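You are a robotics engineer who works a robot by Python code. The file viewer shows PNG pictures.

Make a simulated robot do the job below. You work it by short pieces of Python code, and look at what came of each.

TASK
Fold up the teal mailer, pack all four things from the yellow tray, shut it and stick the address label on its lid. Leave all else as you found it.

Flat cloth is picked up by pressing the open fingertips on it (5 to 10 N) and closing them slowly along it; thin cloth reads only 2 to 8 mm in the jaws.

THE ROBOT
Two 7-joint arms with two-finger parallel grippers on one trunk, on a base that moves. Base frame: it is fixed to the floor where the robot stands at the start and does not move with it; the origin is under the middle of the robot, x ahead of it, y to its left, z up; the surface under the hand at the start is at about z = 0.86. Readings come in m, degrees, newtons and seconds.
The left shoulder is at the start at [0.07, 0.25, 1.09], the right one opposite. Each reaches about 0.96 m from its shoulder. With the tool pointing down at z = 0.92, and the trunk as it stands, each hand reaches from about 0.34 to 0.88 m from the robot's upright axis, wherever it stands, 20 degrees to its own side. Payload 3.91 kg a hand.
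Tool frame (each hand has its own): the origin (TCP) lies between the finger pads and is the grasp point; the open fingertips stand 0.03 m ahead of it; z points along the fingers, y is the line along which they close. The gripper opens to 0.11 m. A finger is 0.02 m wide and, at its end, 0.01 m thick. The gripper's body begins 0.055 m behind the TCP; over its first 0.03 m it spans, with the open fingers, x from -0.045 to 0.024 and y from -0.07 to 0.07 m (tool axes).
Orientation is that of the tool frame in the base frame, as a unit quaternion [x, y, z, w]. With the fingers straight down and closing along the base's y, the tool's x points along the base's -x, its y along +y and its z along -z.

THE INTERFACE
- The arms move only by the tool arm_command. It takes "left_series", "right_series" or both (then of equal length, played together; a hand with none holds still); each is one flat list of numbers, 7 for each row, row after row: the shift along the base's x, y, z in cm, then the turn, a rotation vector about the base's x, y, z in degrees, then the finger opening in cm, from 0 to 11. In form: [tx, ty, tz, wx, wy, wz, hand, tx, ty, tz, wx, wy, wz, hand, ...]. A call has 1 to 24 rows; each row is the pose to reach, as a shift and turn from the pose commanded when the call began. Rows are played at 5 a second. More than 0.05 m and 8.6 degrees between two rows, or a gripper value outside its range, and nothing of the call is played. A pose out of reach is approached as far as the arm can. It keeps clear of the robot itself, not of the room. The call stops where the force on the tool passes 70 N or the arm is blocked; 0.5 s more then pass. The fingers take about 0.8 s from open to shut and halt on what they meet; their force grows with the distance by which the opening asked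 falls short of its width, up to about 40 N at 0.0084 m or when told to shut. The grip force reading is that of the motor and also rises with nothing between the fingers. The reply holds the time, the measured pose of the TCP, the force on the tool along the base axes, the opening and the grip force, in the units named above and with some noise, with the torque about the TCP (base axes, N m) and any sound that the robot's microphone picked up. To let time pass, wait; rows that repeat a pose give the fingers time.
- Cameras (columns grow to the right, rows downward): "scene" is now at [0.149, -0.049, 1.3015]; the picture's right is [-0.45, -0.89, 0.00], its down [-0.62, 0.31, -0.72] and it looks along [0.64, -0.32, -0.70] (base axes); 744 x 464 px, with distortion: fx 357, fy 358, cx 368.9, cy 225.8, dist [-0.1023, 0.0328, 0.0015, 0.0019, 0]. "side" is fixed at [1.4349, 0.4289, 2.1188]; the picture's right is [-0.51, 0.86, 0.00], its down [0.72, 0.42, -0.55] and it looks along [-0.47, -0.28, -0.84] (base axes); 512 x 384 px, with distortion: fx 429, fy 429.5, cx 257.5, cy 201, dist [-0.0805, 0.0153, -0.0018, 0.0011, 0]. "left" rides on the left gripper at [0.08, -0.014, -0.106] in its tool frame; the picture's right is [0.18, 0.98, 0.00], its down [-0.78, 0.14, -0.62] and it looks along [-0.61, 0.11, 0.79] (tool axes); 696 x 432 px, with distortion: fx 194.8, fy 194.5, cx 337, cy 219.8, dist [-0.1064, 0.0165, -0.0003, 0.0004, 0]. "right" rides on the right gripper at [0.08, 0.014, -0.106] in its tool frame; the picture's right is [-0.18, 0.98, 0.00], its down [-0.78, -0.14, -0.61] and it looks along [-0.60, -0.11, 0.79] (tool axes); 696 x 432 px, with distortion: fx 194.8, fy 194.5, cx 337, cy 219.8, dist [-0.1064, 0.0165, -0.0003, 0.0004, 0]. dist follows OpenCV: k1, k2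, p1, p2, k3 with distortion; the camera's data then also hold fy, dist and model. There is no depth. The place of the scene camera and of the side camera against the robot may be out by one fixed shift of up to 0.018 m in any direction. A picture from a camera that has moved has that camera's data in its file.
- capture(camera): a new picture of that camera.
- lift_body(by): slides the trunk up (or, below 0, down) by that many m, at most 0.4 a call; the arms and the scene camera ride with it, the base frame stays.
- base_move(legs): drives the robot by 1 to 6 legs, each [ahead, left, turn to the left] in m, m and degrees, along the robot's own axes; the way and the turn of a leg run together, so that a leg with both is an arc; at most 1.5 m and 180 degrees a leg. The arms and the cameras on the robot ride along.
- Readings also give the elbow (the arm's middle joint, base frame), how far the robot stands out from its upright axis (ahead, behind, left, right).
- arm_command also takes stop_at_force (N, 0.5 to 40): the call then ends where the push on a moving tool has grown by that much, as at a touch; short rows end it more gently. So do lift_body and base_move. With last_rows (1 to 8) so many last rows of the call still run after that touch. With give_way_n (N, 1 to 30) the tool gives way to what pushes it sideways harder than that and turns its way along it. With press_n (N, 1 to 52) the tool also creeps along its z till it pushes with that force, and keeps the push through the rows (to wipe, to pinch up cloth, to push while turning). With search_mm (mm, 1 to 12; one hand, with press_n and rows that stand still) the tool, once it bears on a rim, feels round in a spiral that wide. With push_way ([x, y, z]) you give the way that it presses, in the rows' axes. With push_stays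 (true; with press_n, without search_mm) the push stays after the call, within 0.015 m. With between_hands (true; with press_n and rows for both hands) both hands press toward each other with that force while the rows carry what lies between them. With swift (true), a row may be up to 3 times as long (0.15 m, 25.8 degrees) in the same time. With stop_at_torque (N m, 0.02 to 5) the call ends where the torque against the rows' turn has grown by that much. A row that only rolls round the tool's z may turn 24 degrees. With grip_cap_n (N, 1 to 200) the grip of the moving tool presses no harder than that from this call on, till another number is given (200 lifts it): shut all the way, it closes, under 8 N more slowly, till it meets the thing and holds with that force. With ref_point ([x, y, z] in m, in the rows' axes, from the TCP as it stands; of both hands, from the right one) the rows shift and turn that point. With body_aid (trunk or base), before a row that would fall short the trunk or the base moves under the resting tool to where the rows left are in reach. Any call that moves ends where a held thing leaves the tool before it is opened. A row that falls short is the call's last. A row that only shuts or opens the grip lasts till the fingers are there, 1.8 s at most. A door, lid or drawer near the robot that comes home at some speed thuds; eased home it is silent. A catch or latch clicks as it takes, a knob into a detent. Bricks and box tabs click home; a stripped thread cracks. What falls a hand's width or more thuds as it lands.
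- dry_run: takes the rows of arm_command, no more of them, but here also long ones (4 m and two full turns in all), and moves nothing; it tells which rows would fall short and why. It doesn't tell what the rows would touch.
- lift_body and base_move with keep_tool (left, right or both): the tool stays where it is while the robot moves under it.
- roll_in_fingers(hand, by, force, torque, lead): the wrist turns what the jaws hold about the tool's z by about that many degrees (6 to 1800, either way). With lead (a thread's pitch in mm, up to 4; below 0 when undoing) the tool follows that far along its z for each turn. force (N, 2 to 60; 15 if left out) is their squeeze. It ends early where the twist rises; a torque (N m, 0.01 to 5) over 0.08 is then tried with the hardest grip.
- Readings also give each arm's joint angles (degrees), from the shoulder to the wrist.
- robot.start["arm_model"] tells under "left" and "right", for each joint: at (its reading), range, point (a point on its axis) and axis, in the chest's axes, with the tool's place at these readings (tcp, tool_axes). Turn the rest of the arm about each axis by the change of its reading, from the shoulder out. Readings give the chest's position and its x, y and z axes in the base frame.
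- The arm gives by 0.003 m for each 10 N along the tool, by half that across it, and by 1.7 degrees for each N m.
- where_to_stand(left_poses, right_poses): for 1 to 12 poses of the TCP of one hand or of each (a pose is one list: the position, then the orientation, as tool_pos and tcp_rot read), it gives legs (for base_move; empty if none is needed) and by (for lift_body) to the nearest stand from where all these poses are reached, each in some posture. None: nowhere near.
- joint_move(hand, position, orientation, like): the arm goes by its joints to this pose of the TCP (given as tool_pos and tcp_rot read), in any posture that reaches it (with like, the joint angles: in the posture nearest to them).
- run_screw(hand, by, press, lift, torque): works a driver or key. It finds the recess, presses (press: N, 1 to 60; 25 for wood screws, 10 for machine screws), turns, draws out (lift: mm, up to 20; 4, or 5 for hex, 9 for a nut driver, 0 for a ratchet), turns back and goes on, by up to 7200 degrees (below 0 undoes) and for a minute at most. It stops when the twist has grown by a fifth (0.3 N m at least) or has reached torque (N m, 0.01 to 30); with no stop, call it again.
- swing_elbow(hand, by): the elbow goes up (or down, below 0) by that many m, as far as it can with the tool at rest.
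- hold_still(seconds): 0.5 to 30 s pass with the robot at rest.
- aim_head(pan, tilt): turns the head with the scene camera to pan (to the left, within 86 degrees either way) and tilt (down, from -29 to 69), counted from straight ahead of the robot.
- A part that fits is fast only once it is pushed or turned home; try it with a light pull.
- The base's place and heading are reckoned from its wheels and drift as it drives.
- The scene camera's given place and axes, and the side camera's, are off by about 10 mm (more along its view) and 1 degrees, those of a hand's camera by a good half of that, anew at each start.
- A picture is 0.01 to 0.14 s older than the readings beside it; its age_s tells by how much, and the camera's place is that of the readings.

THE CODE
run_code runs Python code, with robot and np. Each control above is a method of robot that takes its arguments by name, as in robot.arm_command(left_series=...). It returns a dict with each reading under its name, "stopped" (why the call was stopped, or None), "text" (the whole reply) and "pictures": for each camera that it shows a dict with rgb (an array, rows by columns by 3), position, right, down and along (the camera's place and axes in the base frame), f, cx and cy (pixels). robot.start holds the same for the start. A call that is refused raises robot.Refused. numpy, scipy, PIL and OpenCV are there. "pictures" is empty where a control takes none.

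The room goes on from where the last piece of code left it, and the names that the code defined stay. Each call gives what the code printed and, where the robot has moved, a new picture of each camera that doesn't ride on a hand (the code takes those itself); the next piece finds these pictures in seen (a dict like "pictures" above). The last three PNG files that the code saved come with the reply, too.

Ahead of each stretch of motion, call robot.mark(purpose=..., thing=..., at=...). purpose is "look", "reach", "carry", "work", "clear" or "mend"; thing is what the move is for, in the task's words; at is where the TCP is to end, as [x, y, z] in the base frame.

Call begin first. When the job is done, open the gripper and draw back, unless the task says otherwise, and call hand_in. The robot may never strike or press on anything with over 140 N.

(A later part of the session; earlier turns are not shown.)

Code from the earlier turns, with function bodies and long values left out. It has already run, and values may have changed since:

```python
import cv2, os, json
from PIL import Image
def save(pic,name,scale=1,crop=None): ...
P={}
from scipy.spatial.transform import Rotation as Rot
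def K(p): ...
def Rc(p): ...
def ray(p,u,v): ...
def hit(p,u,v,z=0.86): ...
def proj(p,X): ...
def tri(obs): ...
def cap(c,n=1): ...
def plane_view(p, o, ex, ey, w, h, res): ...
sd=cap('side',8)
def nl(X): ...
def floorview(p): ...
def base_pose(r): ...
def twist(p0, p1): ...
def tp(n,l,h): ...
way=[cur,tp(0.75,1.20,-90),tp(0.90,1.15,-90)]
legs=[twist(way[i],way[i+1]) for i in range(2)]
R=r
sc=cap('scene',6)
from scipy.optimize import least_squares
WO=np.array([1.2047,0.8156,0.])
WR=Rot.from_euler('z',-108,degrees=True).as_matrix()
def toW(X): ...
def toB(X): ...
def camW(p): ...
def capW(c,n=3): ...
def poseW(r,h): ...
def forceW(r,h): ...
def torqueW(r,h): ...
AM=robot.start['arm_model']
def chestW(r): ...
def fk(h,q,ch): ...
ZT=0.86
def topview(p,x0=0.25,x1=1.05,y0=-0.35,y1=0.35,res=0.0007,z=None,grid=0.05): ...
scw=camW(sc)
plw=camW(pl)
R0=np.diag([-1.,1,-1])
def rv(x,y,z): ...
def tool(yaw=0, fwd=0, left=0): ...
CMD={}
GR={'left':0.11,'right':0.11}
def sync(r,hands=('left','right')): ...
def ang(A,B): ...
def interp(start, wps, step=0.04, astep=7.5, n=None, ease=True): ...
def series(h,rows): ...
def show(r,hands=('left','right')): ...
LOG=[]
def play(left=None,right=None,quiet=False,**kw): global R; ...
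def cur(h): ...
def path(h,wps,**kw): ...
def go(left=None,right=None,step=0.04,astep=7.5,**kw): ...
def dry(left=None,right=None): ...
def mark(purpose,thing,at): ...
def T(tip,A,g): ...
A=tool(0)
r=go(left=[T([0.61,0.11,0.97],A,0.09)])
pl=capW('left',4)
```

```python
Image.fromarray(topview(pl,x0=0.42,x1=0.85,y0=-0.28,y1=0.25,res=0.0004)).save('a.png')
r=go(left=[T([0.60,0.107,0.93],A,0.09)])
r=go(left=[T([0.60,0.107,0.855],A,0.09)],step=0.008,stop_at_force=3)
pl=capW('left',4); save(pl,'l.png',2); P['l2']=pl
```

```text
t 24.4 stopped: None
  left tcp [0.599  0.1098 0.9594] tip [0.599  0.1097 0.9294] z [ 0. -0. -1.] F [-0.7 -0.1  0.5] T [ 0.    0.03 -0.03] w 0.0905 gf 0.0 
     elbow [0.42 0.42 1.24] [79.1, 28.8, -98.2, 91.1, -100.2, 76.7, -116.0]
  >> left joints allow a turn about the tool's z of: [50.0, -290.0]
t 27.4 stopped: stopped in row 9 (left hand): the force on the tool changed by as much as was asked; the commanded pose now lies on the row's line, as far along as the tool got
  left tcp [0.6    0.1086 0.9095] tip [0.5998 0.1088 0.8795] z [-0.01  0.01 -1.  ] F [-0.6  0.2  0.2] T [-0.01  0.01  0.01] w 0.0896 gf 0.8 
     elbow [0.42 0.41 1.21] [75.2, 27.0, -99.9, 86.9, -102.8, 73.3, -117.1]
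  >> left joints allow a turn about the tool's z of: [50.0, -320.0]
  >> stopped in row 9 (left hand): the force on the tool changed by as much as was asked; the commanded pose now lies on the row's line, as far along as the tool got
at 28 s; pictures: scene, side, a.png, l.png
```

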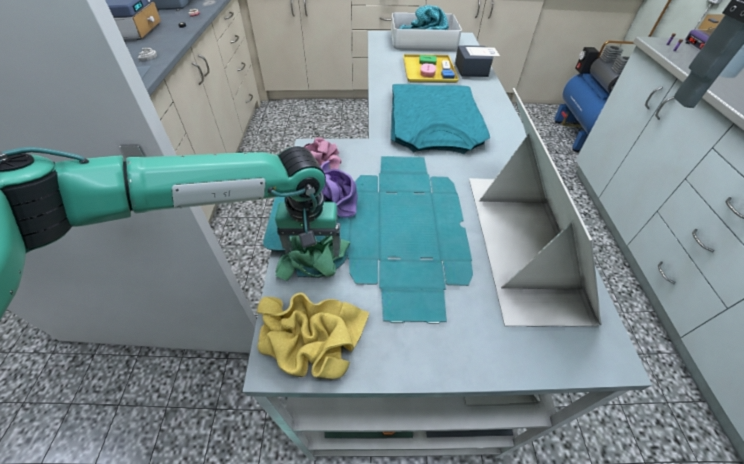

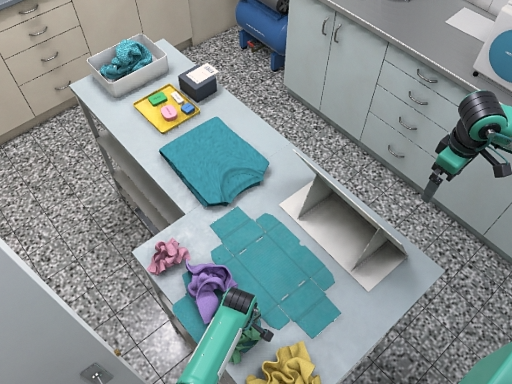

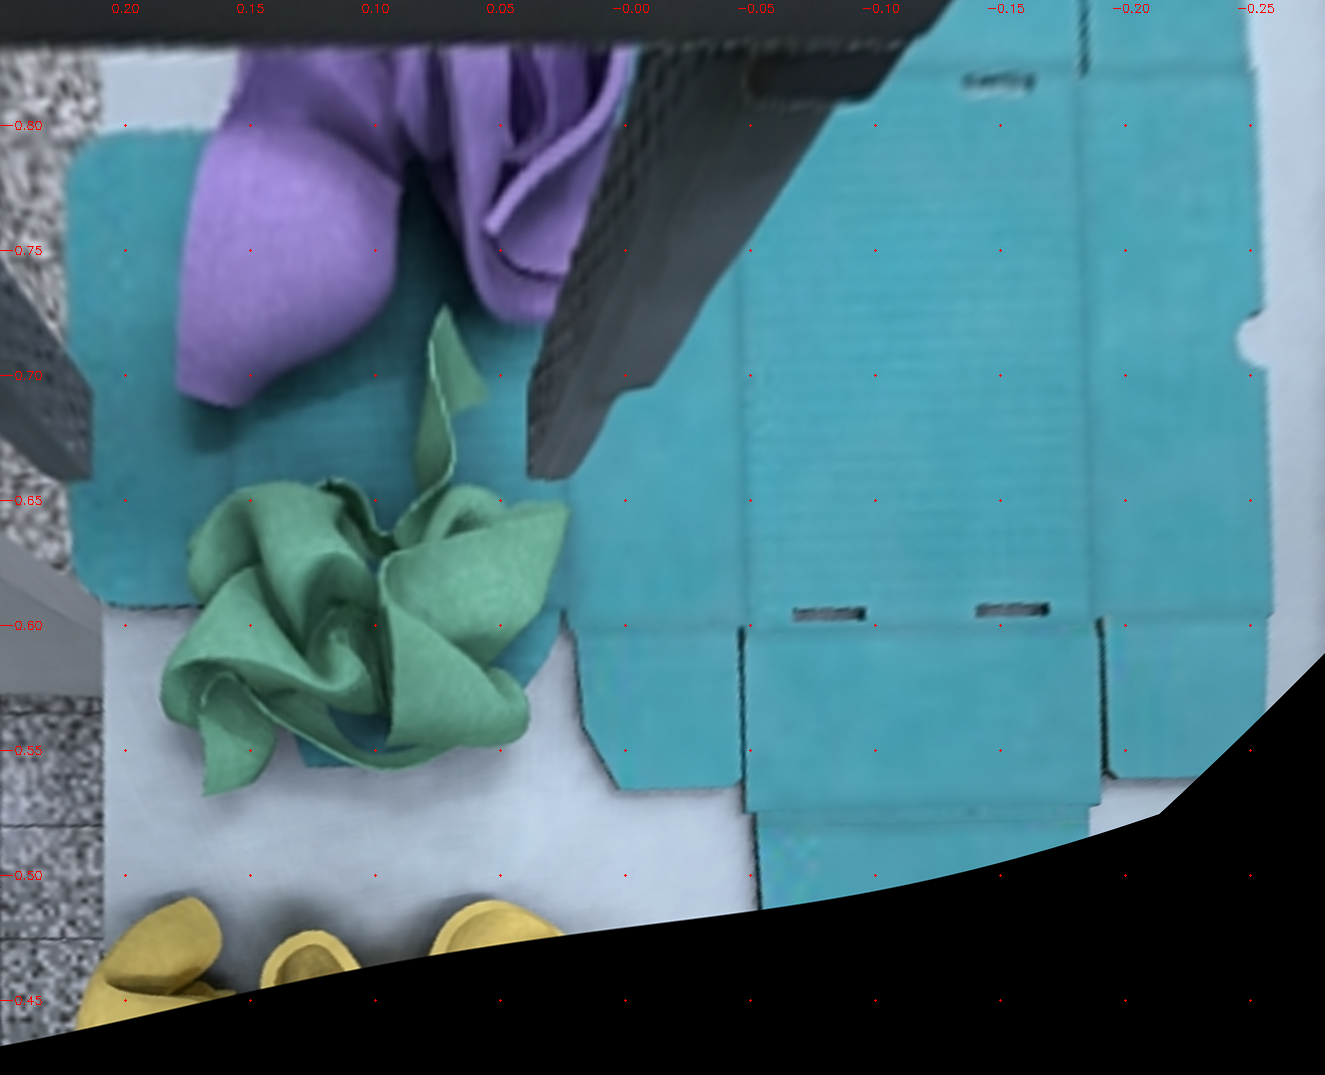

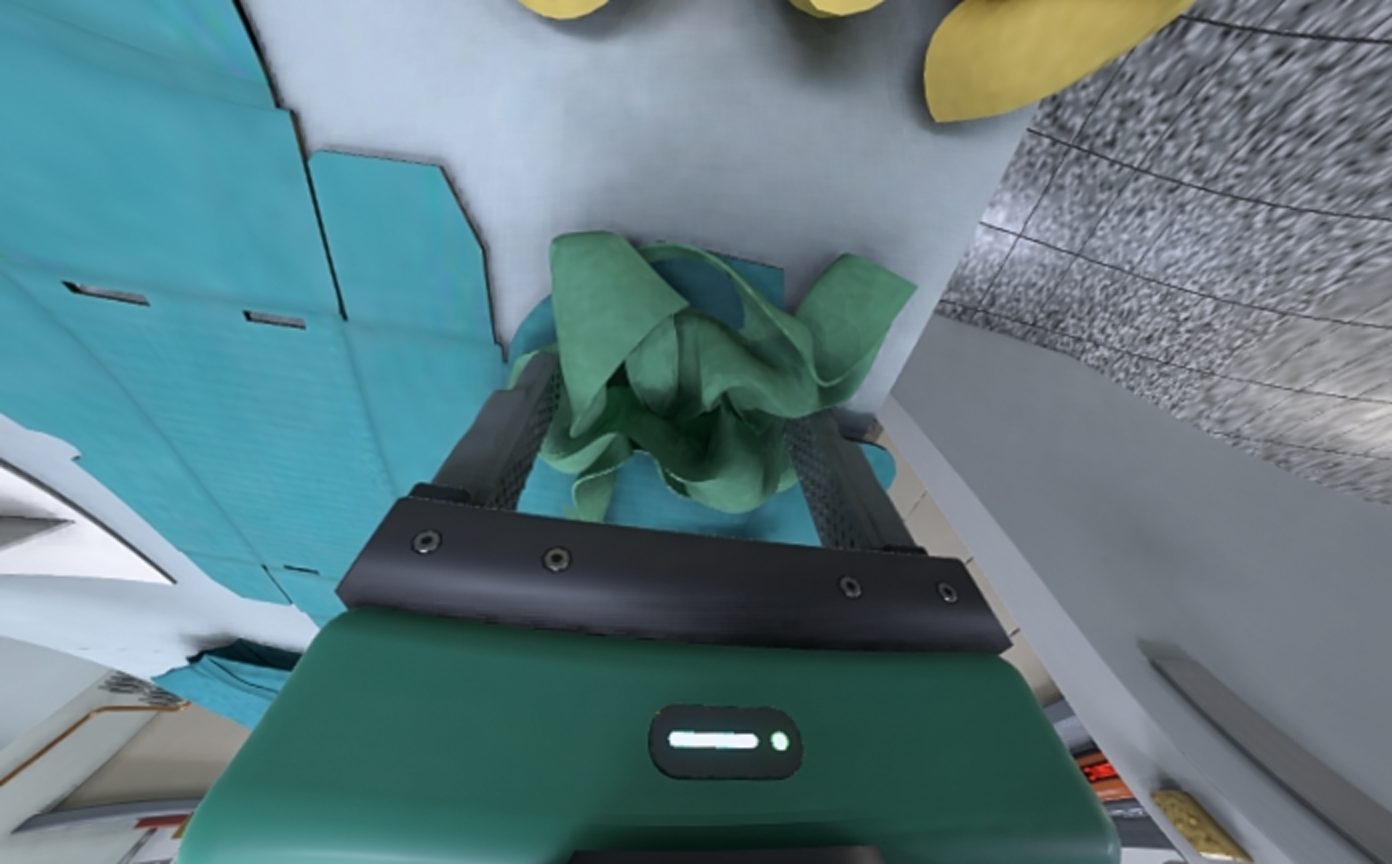

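```python
P['sc3w']=scw
s2=capW('scene',4)
Image.fromarray(np.hstack([topview(scw,x0=0.3,x1=1.05,y0=-0.3,y1=0.28,res=0.0008),topview(s2,x0=0.3,x1=1.05,y0=-0.3,y1=0.28,res=0.0008)])).save('a.png')
Image.fromarray(np.hstack([topview(P['l1'],x0=0.48,x1=0.75,y0=-0.05,y1=0.25,res=0.0004,z=0.88),topview(P['l2'],x0=0.48,x1=0.75,y0=-0.05,y1=0.25,res=0.0004,z=0.88)])).save('b.png')
sd2=cap('side',4)
Image.fromarray(np.hstack([cv2.resize(x['rgb'][190:384,130:380],None,fx=4,fy=4,interpolation=cv2.INTER_CUBIC) for x in (sd,sd2)])).save('c.png')
```

```text
at 28 s; pictures: a.png, b.png, c.png
```

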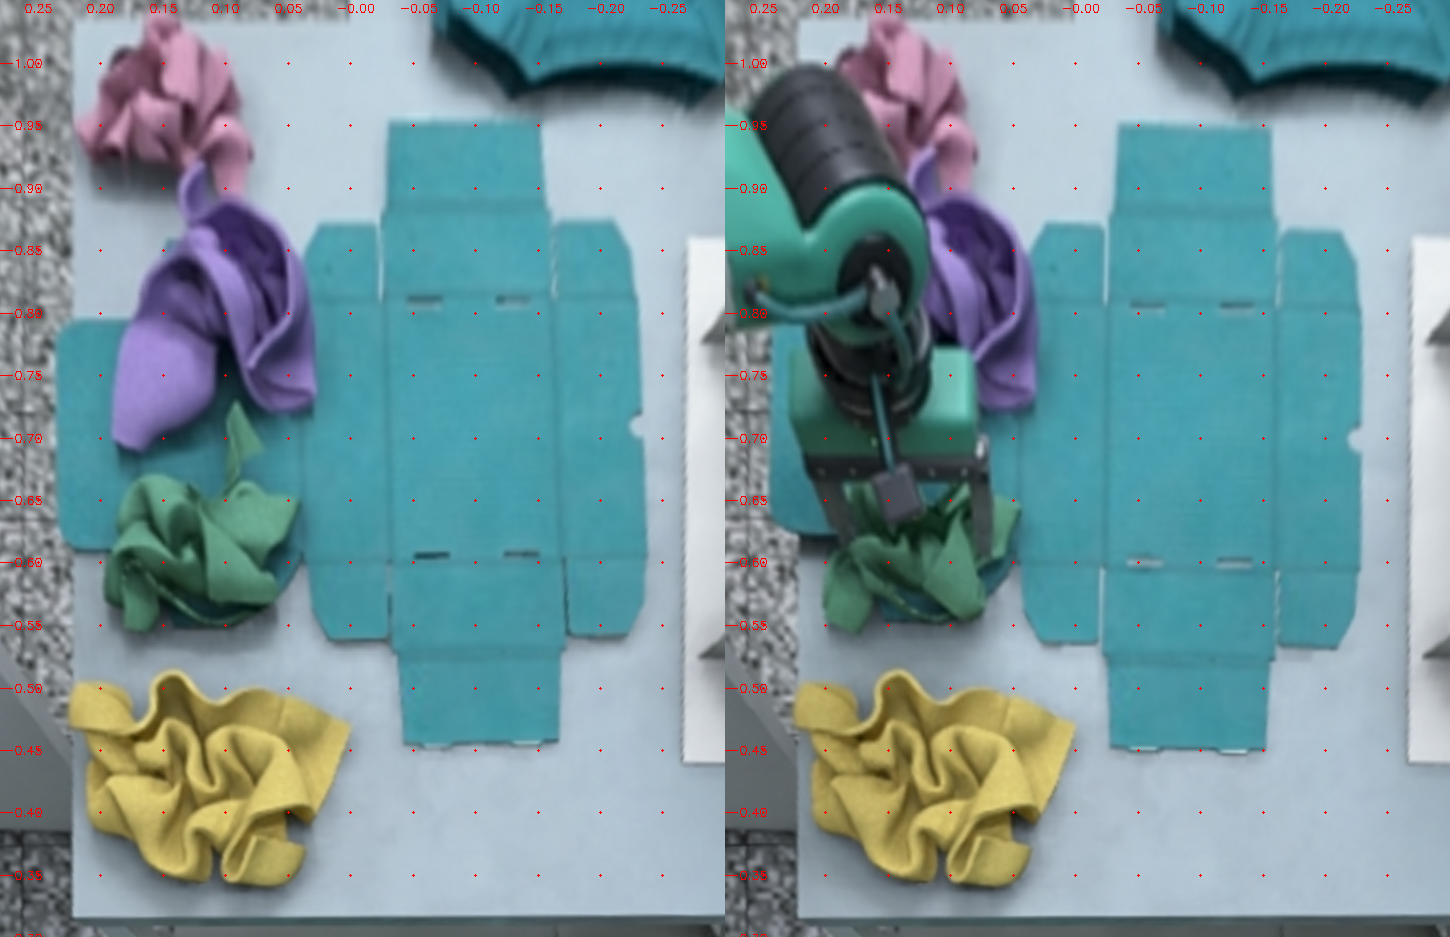

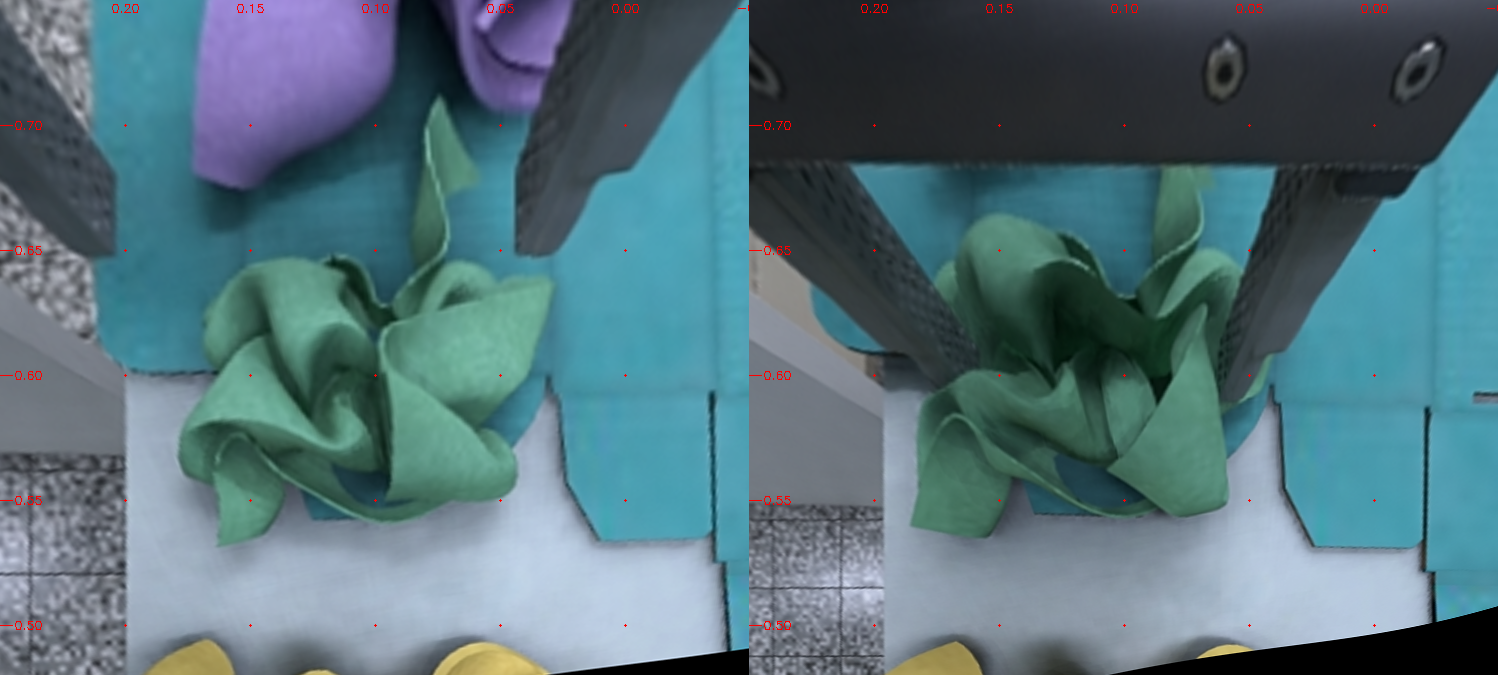

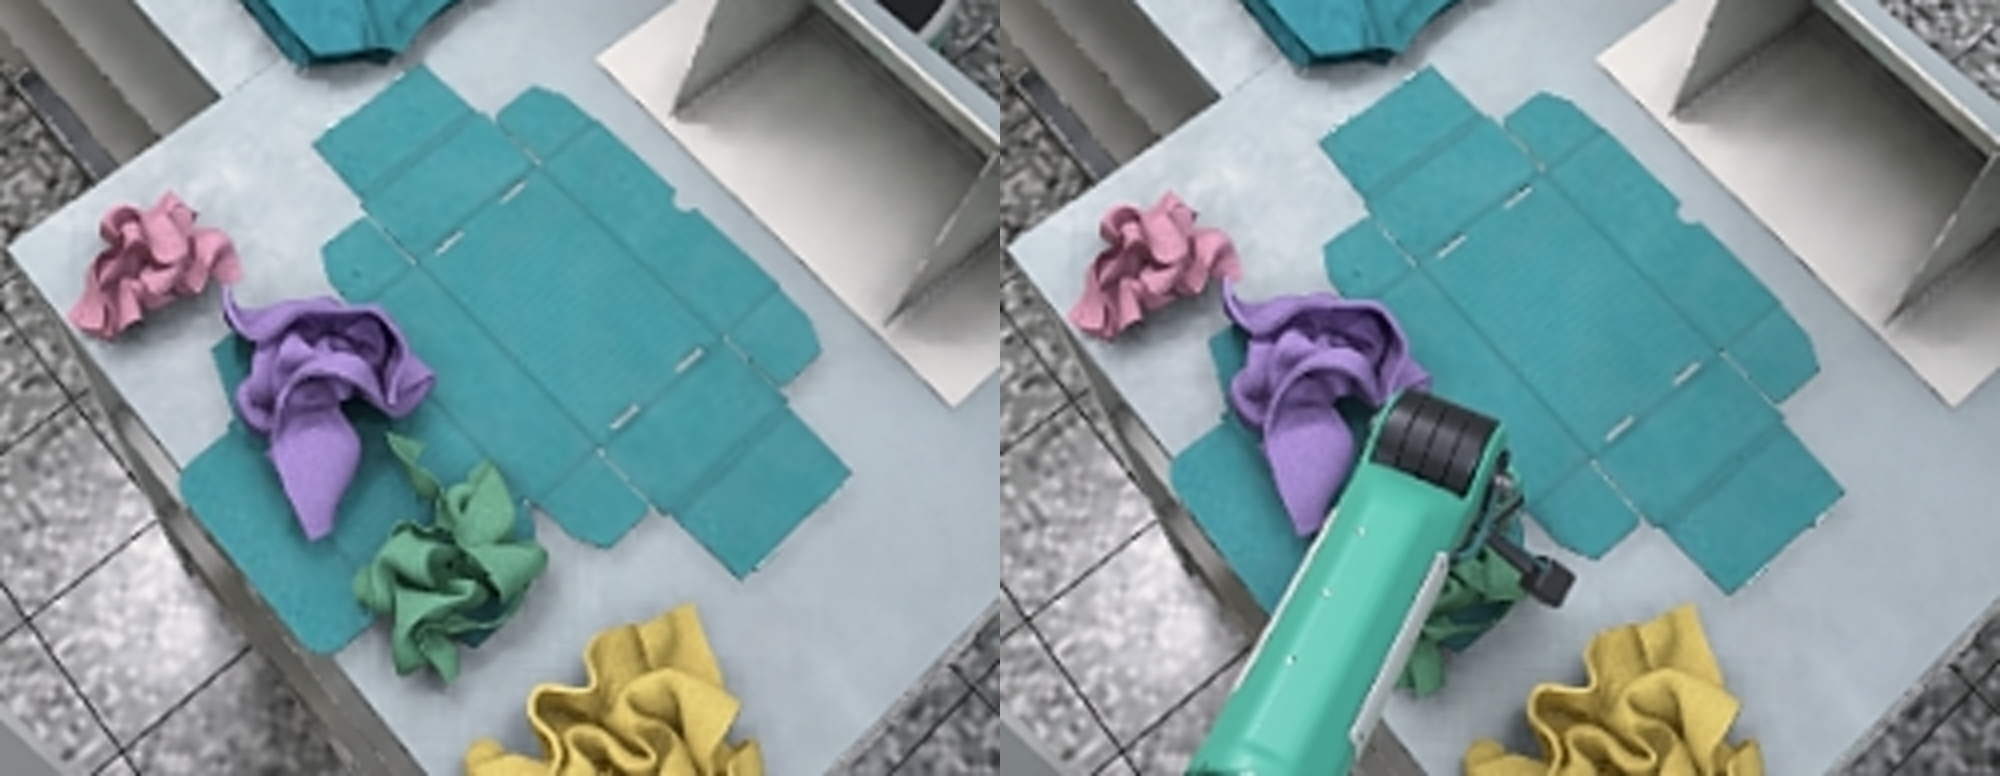

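```python
r=go(left=[T([0.60,0.108,0.867],A,0.09)],step=0.005,stop_at_force=6)
p,A_,g=cur('left')
mark('carry','green cloth, off the mailer lid',[0.39,-0.25,0.92])
r=play(left=[(p,A,0.07),(p,A,0.05),(p,A,0.03),(p,A,0.01),(p,A,0.0)],grip_cap_n=15)
r=go(left=[(p+[0,0,0.05],A,0.0)],step=0.012)
pl=capW('left',3); save(pl,'l.png',2)
s2=capW('scene',3); save(s2,'s.png',4,crop=(230,130,500,400))
```

```text
t 29.0 stopped: stopped in row 4 (left hand): the force on the tool changed by as much as was asked; the commanded pose now lies on the row's line, as far along as the tool got
  left tcp [0.5991 0.1084 0.903 ] tip [0.5992 0.1085 0.873 ] z [ 0.  0. -1.] F [-0.1  0.4  1.7] T [0.06 0.04 0.04] w 0.0896 gf 0.3 
     elbow [0.42 0.41 1.21] [74.6, 27.0, -100.0, 86.8, -103.5, 72.5, -116.9]
  >> left joints allow a turn about the tool's z of: [50.0, -320.0]
  >> stopped in row 4 (left hand): the force on the tool changed by as much as was asked; the commanded pose now lies on the row's line, as far along as the tool got
t 36.6 stopped: None
  left tcp [0.5987 0.109  0.9039] tip [0.5987 0.1087 0.8739] z [-0.   -0.01 -1.  ] F [-1.1  0.2  5. ] T [0.04 0.   0.01] w 0.0073 gf 15.4 
     elbow [0.42 0.42 1.21] [74.5, 27.2, -99.7, 86.8, -103.2, 72.2, -117.2]
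  >> left joints allow a turn about the tool's z of: [50.0, -320.0]
t 38.3 stopped: None
  left tcp [0.599  0.1103 0.9521] tip [0.5989 0.11   0.9221] z [-0.   -0.01 -1.  ] F [ 0.  -0.7  0. ] T [0.03 0.04 0.02] w 0.0072 gf 15.4 
     elbow [0.42 0.43 1.24] [78.1, 28.8, -97.9, 90.5, -100.5, 76.2, -116.4]
  >> left joints allow a turn about the tool's z of: [50.0, -310.0]
at 38 s; pictures: scene, side, l.png, s.png
```

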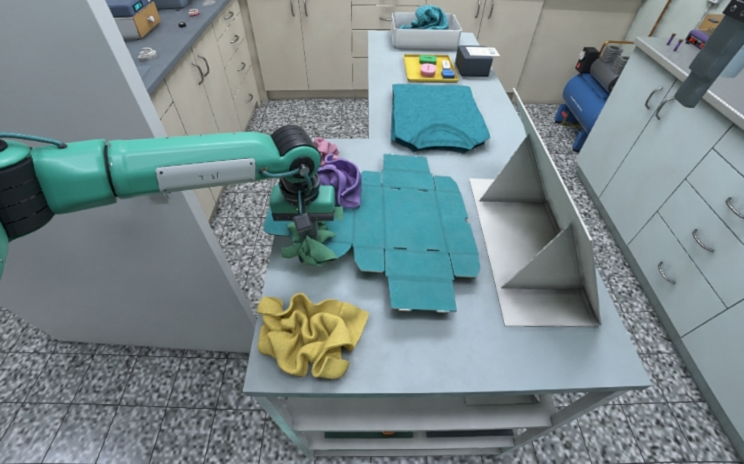

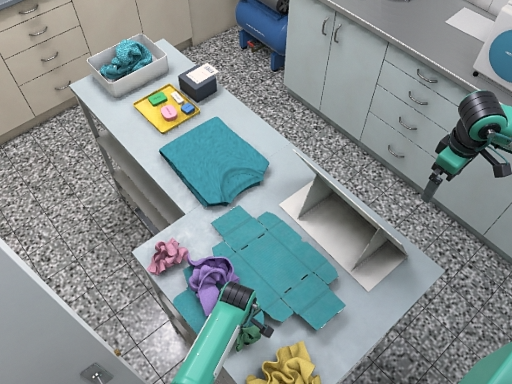

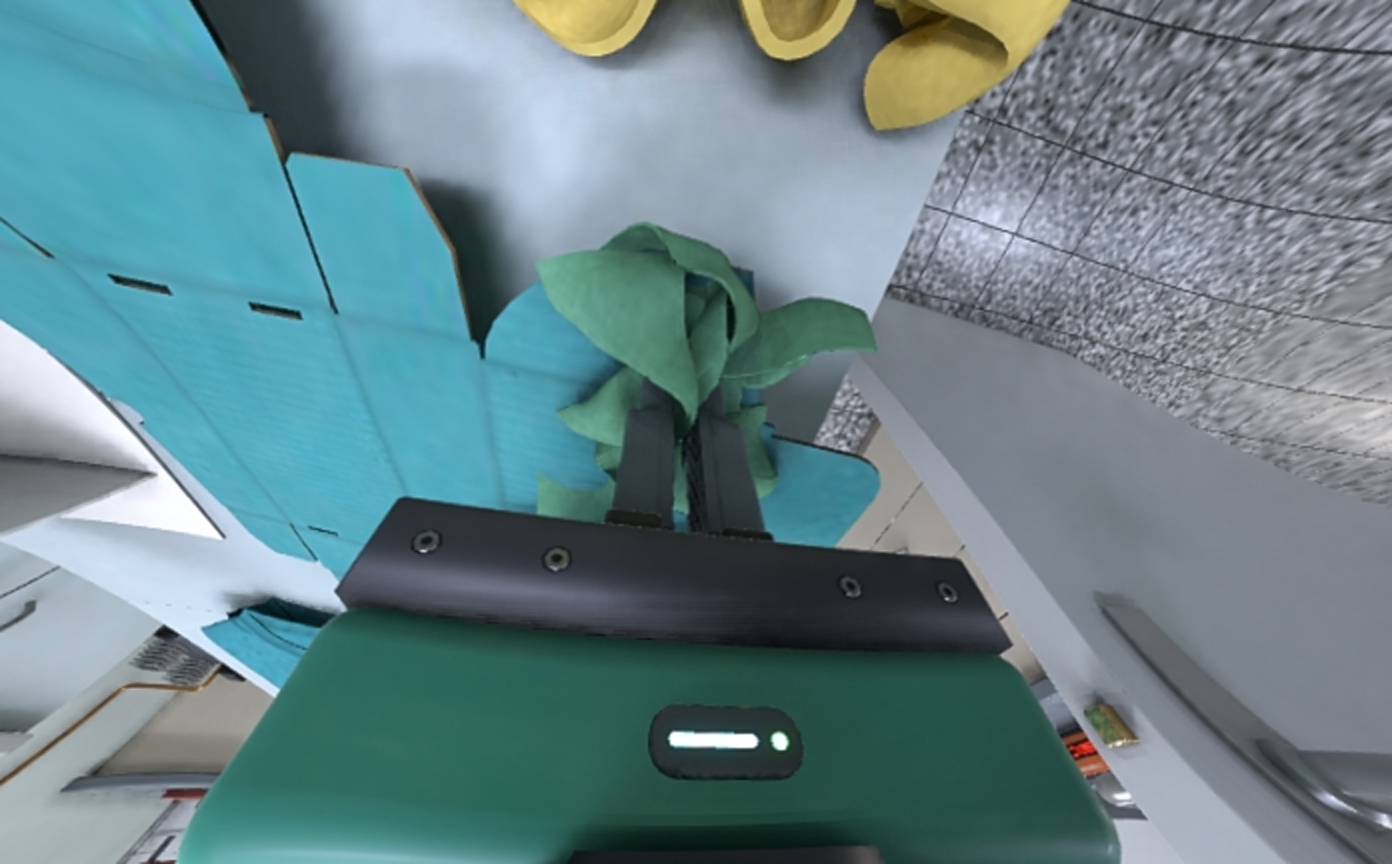

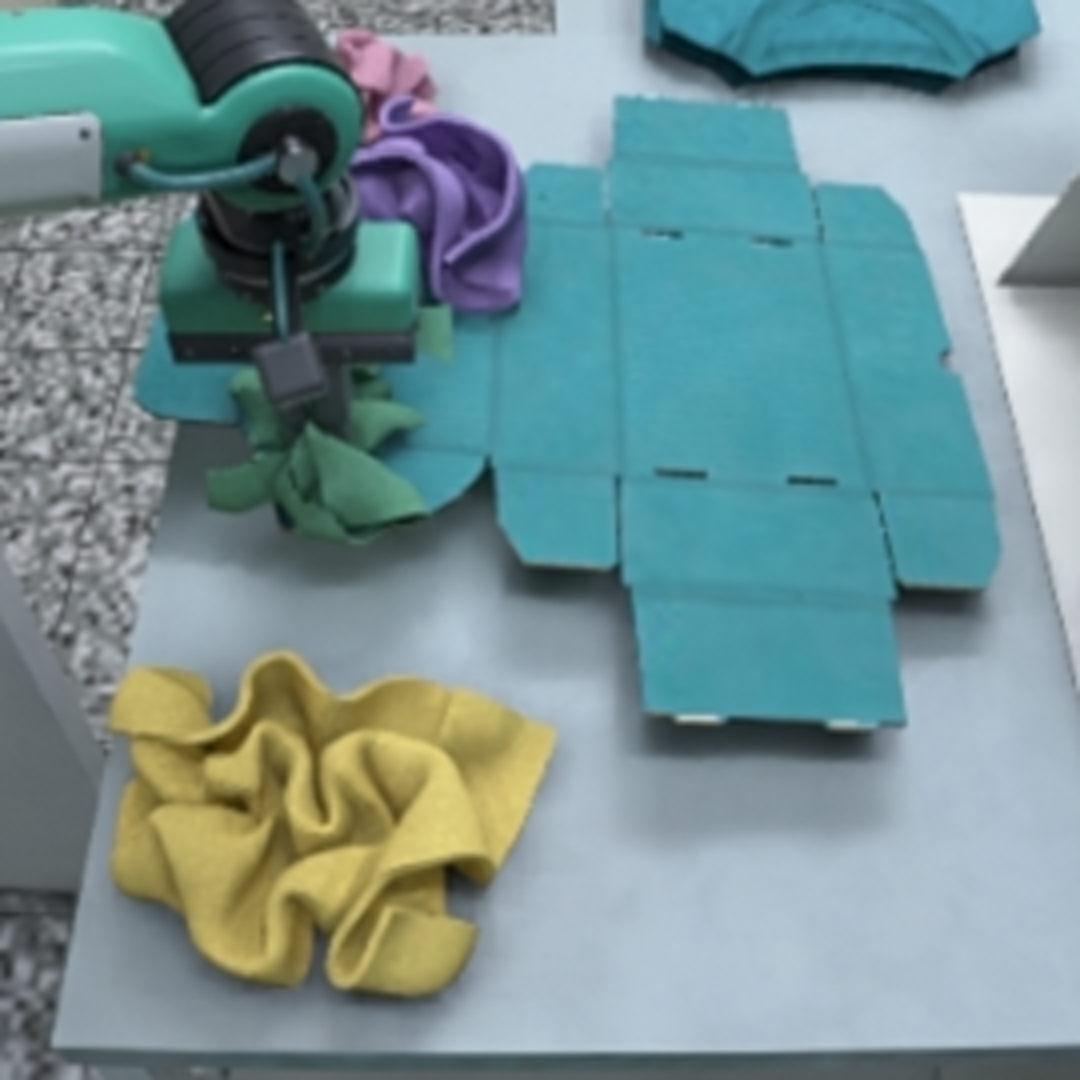

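```python
def swivel(h,q,ch):
    pts,tcp,A=fk(h,q,ch); S,E,Wr=pts[1],pts[3],pts[5]
    u=(Wr-S)/np.linalg.norm(Wr-S); up=np.array([0,0,1.])-u*u[2]; up/=np.linalg.norm(up)
    out=np.cross(up,u)*(1 if h=='left' else -1); e=E-S
    return np.degrees(np.arctan2(e@up,e@out))
print([round(swivel('left',r['left_joint angles'],chestW(r)),1) for r in [robot.start]+LOG], swivel('right',R['right_joint angles'],chestW(R)))
# board from the two head pictures and hand picture
s3=P['sc3w']; s2c=camW(P['sc2'])
print('top near',tri([(s3,1185/2,477/2),(s2c,611/2,477/2)]), 'top far',tri([(s3,1029/2,176/2),(s2c,730/2,251/2)]))
print('foot',hit(s3,1010/2,650/2),hit(s3,1200/2,650/2),hit(s3,940/2,356/2))
print('latch',tri([(s3,358/2,338/2),(P['l1'],1060/2,637/2)]))
def ik(h,pos,A,sw,ch=None,q0=None):
    ch=ch or chestW(R); q0=np.array(q0 if q0 is not None else R[h+'_joint angles'],float); rg=np.array(AM[h]['range'])
    q0=np.clip(q0,rg[:,0]+0.5,rg[:,1]-0.5)
    def f(q):
        pts,tcp,B=fk(h,q,ch)
        return np.r_[(tcp-pos)*100,Rot.from_matrix(B@A.T).as_rotvec()*20,(swivel(h,q,ch)-sw)*0.02]
    s=least_squares(f,q0,bounds=(rg[:,0],rg[:,1]),max_nfev=60)
    return s.x,np.abs(s.fun[:6]).max()
BRD=dict(x0=0.425,x1=0.875,yb=-0.475,yt=-0.305,zt=1.128)
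def board_pts():
    xs=np.linspace(BRD['x0'],BRD['x1'],24); fs=np.linspace(0,1,14)
    pts=[[x,BRD['yb']+(BRD['yt']-BRD['yb'])*f,0.86+(BRD['zt']-0.86)*f] for x in xs for f in fs]
    for x in (0.522,0.77):
        for f in np.linspace(0,1,10): pts.append([x,-0.285+(-0.35+0.285)*f,0.86+0.2*f])
    return np.array(pts)
BP=board_pts()
DOOR=np.array([[0.735-0.02*i*0.0,0.425+0.05*i,z] for i in range(8) for z in np.arange(0.8,1.7,0.03)])
def segd(Pn,a,b):
    d=b-a; t=np.clip((Pn-a)@d/(d@d),0,1); return np.linalg.norm(Pn-a-t[:,None]*d,axis=1).min()
def caps(h,q,ch):
    pts,tcp,A=fk(h,q,ch); x,y,z=A.T
    return [(pts[1],pts[3],0.07),(pts[3],pts[5],0.06),(pts[5],tcp-0.12*z,0.05),(tcp-0.09*z-0.01*x-0.045*y,tcp-0.09*z-0.01*x+0.045*y,0.045),(tcp-0.11*z+0.07*x,tcp-0.11*z+0.085*x,0.025)]
def clear(h,q,ch=None):
    ch=ch or chestW(R); C=caps(h,q,ch)
    return np.array([segd(BP,a,b)-r for a,b,r in C]).round(3), round(min(segd(DOOR,a,b)-r for a,b,r in C),3)
for tipp,Ar in (([0.685,0.05,0.862],tool(-90,10,40)),([0.685,0.05,0.862],tool(0,10,40)),([0.685,0.05,0.862],tool(-90,25,35))):
  for sw in (0,20,40,60):
    p,_,_=T(tipp,Ar,0); q,e=ik('right',p,Ar,sw); print(sw,q.round(0),round(e,3),clear('right',q),fk('right',q,chestW(R))[0][3])
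```

```text
[np.float64(-9.4), np.float64(2.9), np.float64(3.2), np.float64(3.6), np.float64(3.6), np.float64(3.4), np.float64(2.8)] -12.621549457563635
top near (array([ 0.435 , -0.3028,  1.1401]), [0.0009393983530205542, 0.000939398353020602]) top far (array([ 0.8486, -0.3111,  1.1283]), [0.001105221485184, 0.0011052214851840897])
foot [ 0.44   -0.2666  0.86  ] [ 0.4356 -0.4605  0.86  ] [ 0.8584 -0.2725  0.86  ]
latch (array([0.7433, 0.4251, 0.9972]), [0.00040387365961081195, 0.00040387365961109026])
0 [ 68.  18. -97.  67. -77.  34. -55.] 0.0 (array([-0.011, -0.051,  0.187,  0.226,  0.315]), np.float64(0.382)) [ 0.4257 -0.3537  1.1612]
20 [  78.   15. -117.   67.  -52.   24.  -66.] 0.0 (array([ 0.028, -0.005,  0.187,  0.226,  0.315]), np.float64(0.382)) [ 0.4498 -0.335   1.2215]
40 [  87.    9. -136.   67.   -9.   18.  -94.] 0.0 (array([0.077, 0.041, 0.187, 0.226, 0.315]), np.float64(0.382)) [ 0.4648 -0.2959  1.2744]
60 [  91.    3. -147.   67.   24.   19. -117.] 0.001 (array([0.109, 0.069, 0.187, 0.226, 0.315]), np.float64(0.382)) [ 0.4688 -0.2617  1.3018]
0 [  68.   18.  -97.   67.  -77.   34. -145.] 0.0 (array([-0.011, -0.051,  0.187,  0.205,  0.248]), np.float64(0.377)) [ 0.4257 -0.3537  1.1612]
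20 [  78.   15. -117.   67.  -52.   24. -156.] 0.0 (array([ 0.028, -0.005,  0.187,  0.205,  0.248]), np.float64(0.377)) [ 0.4498 -0.335   1.2215]
40 [  84.   11. -130.   67.  -25.   19. -172.] 0.016 (array([0.061, 0.026, 0.187, 0.205, 0.248]), np.float64(0.377)) [ 0.4611 -0.3106  1.2584]
60 [  85.   11. -130.   67.  -25.   19. -172.] 0.062 (array([0.062, 0.027, 0.187, 0.205, 0.249]), np.float64(0.377)) [ 0.4614 -0.3097  1.2597]
0 [  67.   20.  -99.   77. -120.   27.  -20.] 0.0 (array([-0.   , -0.054,  0.206,  0.239,  0.332]), np.float64(0.375)) [ 0.4199 -0.3678  1.1579]
20 [  79.   16. -119.   77. -121.   16.   -2.] 0.0 (array([ 0.035, -0.005,  0.206,  0.239,  0.332]), np.float64(0.375)) [ 0.4487 -0.3439  1.2259]
40 [  89.    9. -137.   77. -155.    7.   49.] 0.0 (array([0.088, 0.049, 0.206, 0.239, 0.332]), np.float64(0.375)) [ 0.4655 -0.2973  1.2858]
60 [  90.    8. -139.   77. -164.    6.   59.] 0.038 (array([0.094, 0.055, 0.206, 0.24 , 0.333]), np.float64(0.375)) [ 0.4665 -0.2909  1.2916]
at 38 s; pictures: none, as the robot has not moved
```

```python
BRD.update(x0=0.425,x1=0.86,yb=-0.47,yt=-0.31,zt=1.135); BP=board_pts()
def chest(x,y,hd,z): return np.array([x,y,z]),rv(0,0,hd)
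testsR=[([0.685,0.05,0.862],tool(-90,10,35)),([0.68,-0.10,0.862],tool(-60,15,10)),([0.55,-0.12,0.862],tool(-60,0,0)),([0.45,-0.15,0.862],tool(-60,0,0)),([0.60,-0.19,0.90],tool(-60,0,0)),([0.55,-0.17,0.90],tool(-60,0,20))]
testsL=[([0.80,0.09,0.87],tool(0,10,0)),([0.70,0.22,0.86],tool(0,0,-10)),([0.72,-0.1,0.86],tool(0,0,0)),([0.68,-0.245,0.86],tool(90,0,-8)),([0.55,-0.1,0.86],tool(0,0,-20))]
for cand in [(0,0,0,1.31),(0,0.15,-10,1.31),(0.0,0.25,-20,1.31),(0.02,0.32,-30,1.31),(0.02,0.32,-20,1.31),(0.06,0.40,-35,1.31),(0.06,0.40,-35,1.24),(0.12,0.46,-45,1.28),(0.12,0.46,-35,1.28)]:
    ch=chest(*cand); o=[]
    for h,ts in (('right',testsR),('left',testsL)):
        s=[]
        for tipp,Ar in ts:
            p,_,_=T(tipp,Ar,0); q,e=ik(h,p,Ar,2,ch,q0=[75,25,-98,85,-100,70,-100]); c,d=clear(h,q,ch)
            s.append('%.2f%s/%d'%(c.min() if h=='right' else d,'!' if e>0.05 else '',q[3]))
        o.append(' '.join(s))
    print(cand,'R:',o[0],' L:',o[1])
```

```text
(0, 0, 0, 1.31) R: -0.04/66 -0.05/79 -0.05/94 -0.04/113 -0.04/90 -0.06/100  L: 0.22/33 0.10/63 0.41!/8 0.41!/24 0.24/81
(0, 0.15, -10, 1.31) R: 0.01/60 -0.02/71 -0.01/89 0.02/107 -0.02/80 -0.05/87  L: 0.18/32 0.08/71 0.35!/8 0.35!/22 0.20/71
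(0.0, 0.25, -20, 1.31) R: 0.11/44 0.05/55 0.05/77 0.06/96 0.02/63 -0.02/70  L: 0.16/31 0.06/75 0.32!/5 0.34!/14 0.18/63
(0.02, 0.32, -30, 1.31) R: 0.18/23 0.11/37 0.09/66 0.08/86 0.06/46 0.01/53  L: 0.10/43 0.03/83 0.28!/5 0.33!/5 0.15/62
(0.02, 0.32, -20, 1.31) R: 0.12/47 0.08/55 0.07/77 0.08/94 0.04/61 -0.00/66  L: 0.19!/5 0.04/73 0.28!/9 0.28!/20 0.20/48
(0.06, 0.4, -35, 1.31) R: 0.19/18 0.12/29 0.12/61 0.10/80 0.06/36 0.01/41  L: 0.06/43 0.00/86 0.24!/5 0.28!/5 0.14/54
(0.06, 0.4, -35, 1.24) R: 0.19/36 0.12/40 0.11/67 0.10/85 0.06/44 0.01/48  L: 0.04/51 0.00/92 0.24!/5 0.28!/6 0.12/61
(0.12, 0.46, -45, 1.28) R: 0.19/16 0.12/20 0.12/58 0.11/75 0.06/24 0.01/26  L: -0.03/62 -0.05/99 0.19!/5 0.23!/5 0.08/61
(0.12, 0.46, -35, 1.28) R: 0.19/45 0.12/47 0.12/71 0.10/85 0.06/48 0.01/49  L: 0.01/46 -0.04/90 0.20!/5 0.20!/14 0.13/45
at 38 s; pictures: none, as the robot has not moved
```

```python
Image.fromarray(np.hstack([topview(s2,x0=0.4,x1=1.0,y0=-0.3,y1=0.28,res=0.0007,z=0.885),topview(pl,x0=0.4,x1=1.0,y0=-0.3,y1=0.28,res=0.0007,z=0.885)])).save('a.png')
def armdist(qL,qR,ch=None):
    ch=ch or chestW(R); best=9
    for a,b,r1 in caps('left',qL,ch):
        Pn=a+np.linspace(0,1,12)[:,None]*(b-a)
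        for c,d,r2 in caps('right',qR,ch): best=min(best,segd(Pn,c,d)-r1-r2)
    return round(best,3)
def jpath(h,q1):
    q0=np.array(R[h+'_joint angles']); o='left' if h=='right' else 'right'
    for f in np.linspace(0,1,9):
        q=q0+(q1-q0)*f; qq={h:q,o:R[o+'_joint angles']}
        print('   ',fk(h,q,chestW(R))[1],clear(h,q),armdist(qq['left'],qq['right']))
AR=tool(90,10,35)
for tipp in ([0.60,-0.08,1.02],[0.675,0.05,0.862]):
    p,_,_=T(tipp,AR,0); q,e=ik('right',p,AR,45,q0=[87,9,-136,67,-9,18,86]); print(q.round(0),e,clear('right',q),armdist(R['left_joint angles'],q))
p,_,_=T([0.60,-0.08,1.02],AR,0); q1,e=ik('right',p,AR,45,q0=[87,9,-136,67,-9,18,86]); jpath('right',q1)
```

```text
[ 115.   28. -144.  103.  -31.   15.  110.] 4.440892098500626e-14 (array([0.234, 0.06 , 0.072, 0.123, 0.07 ]), np.float64(0.533)) 0.133
[  91.    6. -140.   70.  -16.   15.   97.] 3.3306690738754696e-14 (array([0.096, 0.066, 0.203, 0.257, 0.202]), np.float64(0.394)) 0.024
    [ 0.4408 -0.3657  1.3604] (array([0.3  , 0.329, 0.3  , 0.271, 0.319]), np.float64(0.753)) 0.36
    [ 0.4685 -0.3039  1.3246] (array([0.292, 0.297, 0.259, 0.232, 0.282]), np.float64(0.698)) 0.36
    [ 0.4881 -0.2457  1.288 ] (array([0.282, 0.264, 0.22 , 0.189, 0.268]), np.float64(0.66)) 0.331
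    [ 0.5032 -0.1937  1.2506] (array([0.273, 0.228, 0.186, 0.157, 0.255]), np.float64(0.596)) 0.285
    [ 0.5171 -0.1502  1.2117] (array([0.264, 0.189, 0.158, 0.116, 0.227]), np.float64(0.558)) 0.23
    [ 0.5322 -0.1172  1.1707] (array([0.255, 0.151, 0.135, 0.09 , 0.18 ]), np.float64(0.555)) 0.184
    [ 0.5499 -0.0963  1.1279] (array([0.247, 0.117, 0.118, 0.089, 0.121]), np.float64(0.52)) 0.138
    [ 0.5708 -0.0893  1.0848] (array([0.24 , 0.086, 0.096, 0.107, 0.075]), np.float64(0.513)) 0.126
    [ 0.5951 -0.0971  1.0441] (array([0.234, 0.06 , 0.072, 0.123, 0.07 ]), np.float64(0.533)) 0.133
at 38 s; pictures: a.png
```

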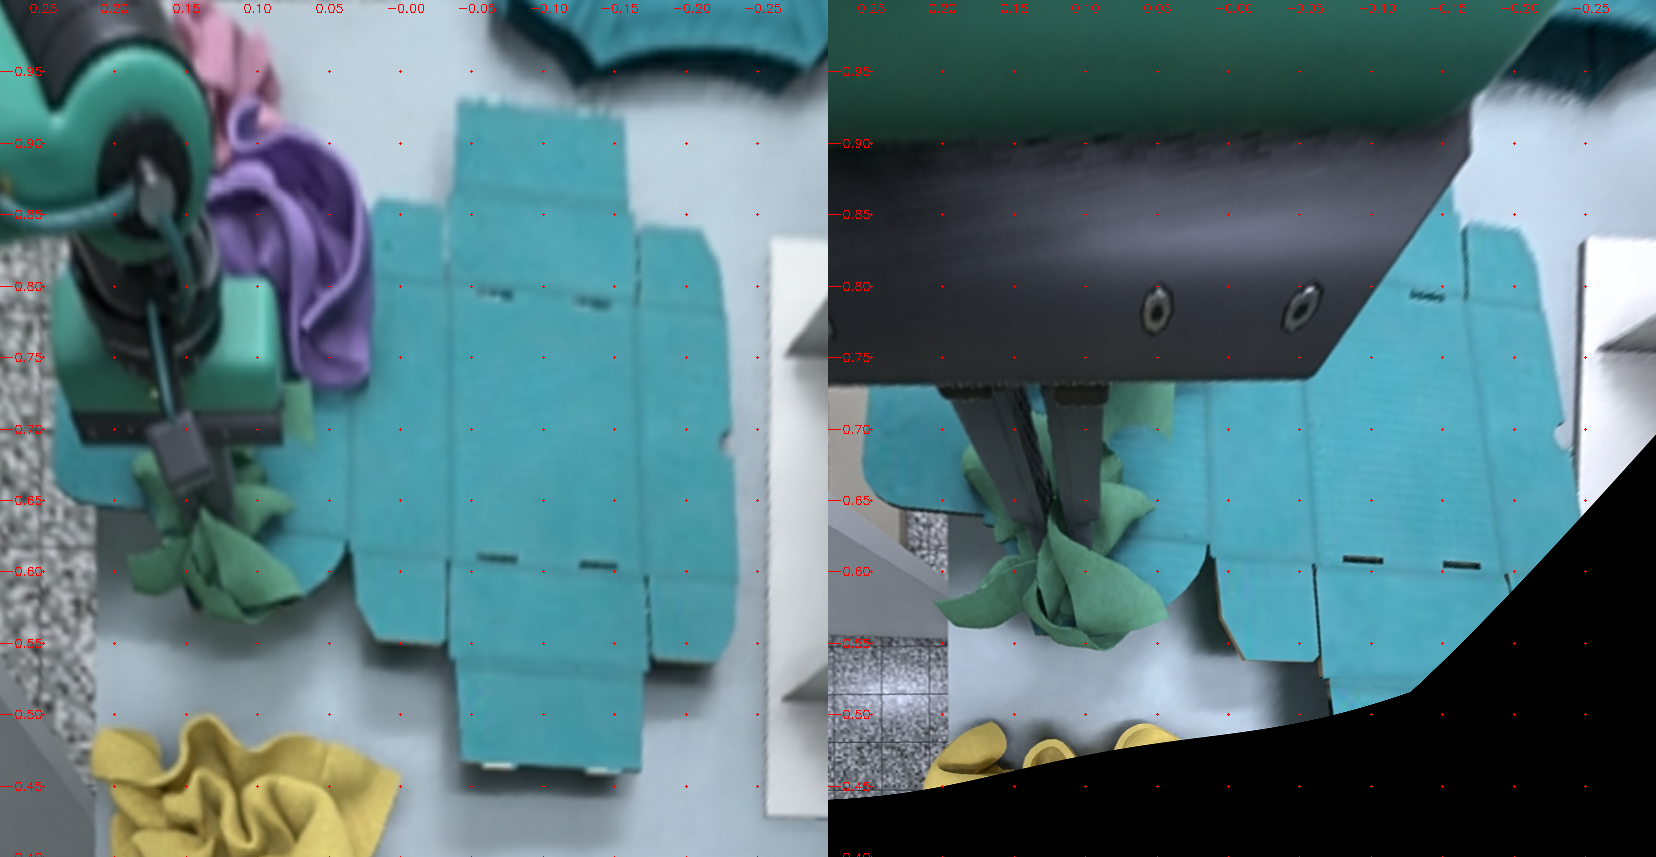

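```python
def jmove(h,pos,A,like=None,quiet=False):
    global R
    kw={} if like is None else {'like':[float(x) for x in like]}
    r=robot.joint_move(hand=h,position=[float(x) for x in toB(pos)],orientation=[float(x) for x in Rot.from_matrix(WR@A).as_quat()],**kw)
    R=r; LOG.append(r); sync(r,(h,))
    if not quiet: show(r,(h,)); print('swivel',swivel(h,r[h+'_joint angles'],chestW(r)),clear(h,r[h+'_joint angles']))
    return r
mark('mend','mailer lid, to hold it down while the caught cloth comes off',[0.67,0.03,0.89])
r=jmove('right',p,AR,q1)
r=go(right=[T([0.64,-0.04,0.965],AR,0.0)])
print('swivel',swivel('right',r['right_joint angles'],chestW(r)),clear('right',r['right_joint angles']))
pr=capW('right',3); save(pr,'r.png',2)
```

```text
t 44.1 stopped: None
  right tcp [ 0.5937 -0.0976  1.0449] tip [ 0.5987 -0.0805  1.0207] z [ 0.17  0.57 -0.81] F [ 0.4  1.1 -0.2] T [0.02 0.02 0.  ] w 0.1101 gf 0.0 
     elbow [ 0.4  -0.42  1.46] [116.0, 27.2, -145.2, 104.2, -29.7, 13.7, 109.5]
swivel 46.072043324136445 (array([0.237, 0.062, 0.074, 0.123, 0.07 ]), np.float64(0.533))
t 45.3 stopped: None
  right tcp [ 0.6368 -0.0566  0.9888] tip [ 0.6416 -0.0394  0.9647] z [ 0.16  0.57 -0.8 ] F [-0.6 -0.1  0.7] T [ 0.03 -0.01 -0.01] w 0.0 gf 25.1 
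     elbow [ 0.44 -0.39  1.39] [105.3, 21.2, -140.5, 91.7, -28.4, 15.0, 107.3]
  >> right joints allow a turn about the tool's z of: [80.0, -310.0]
swivel 44.10072211465426 (array([0.184, 0.056, 0.095, 0.171, 0.132]), np.float64(0.487))
at 45 s; pictures: scene, side, r.png
```

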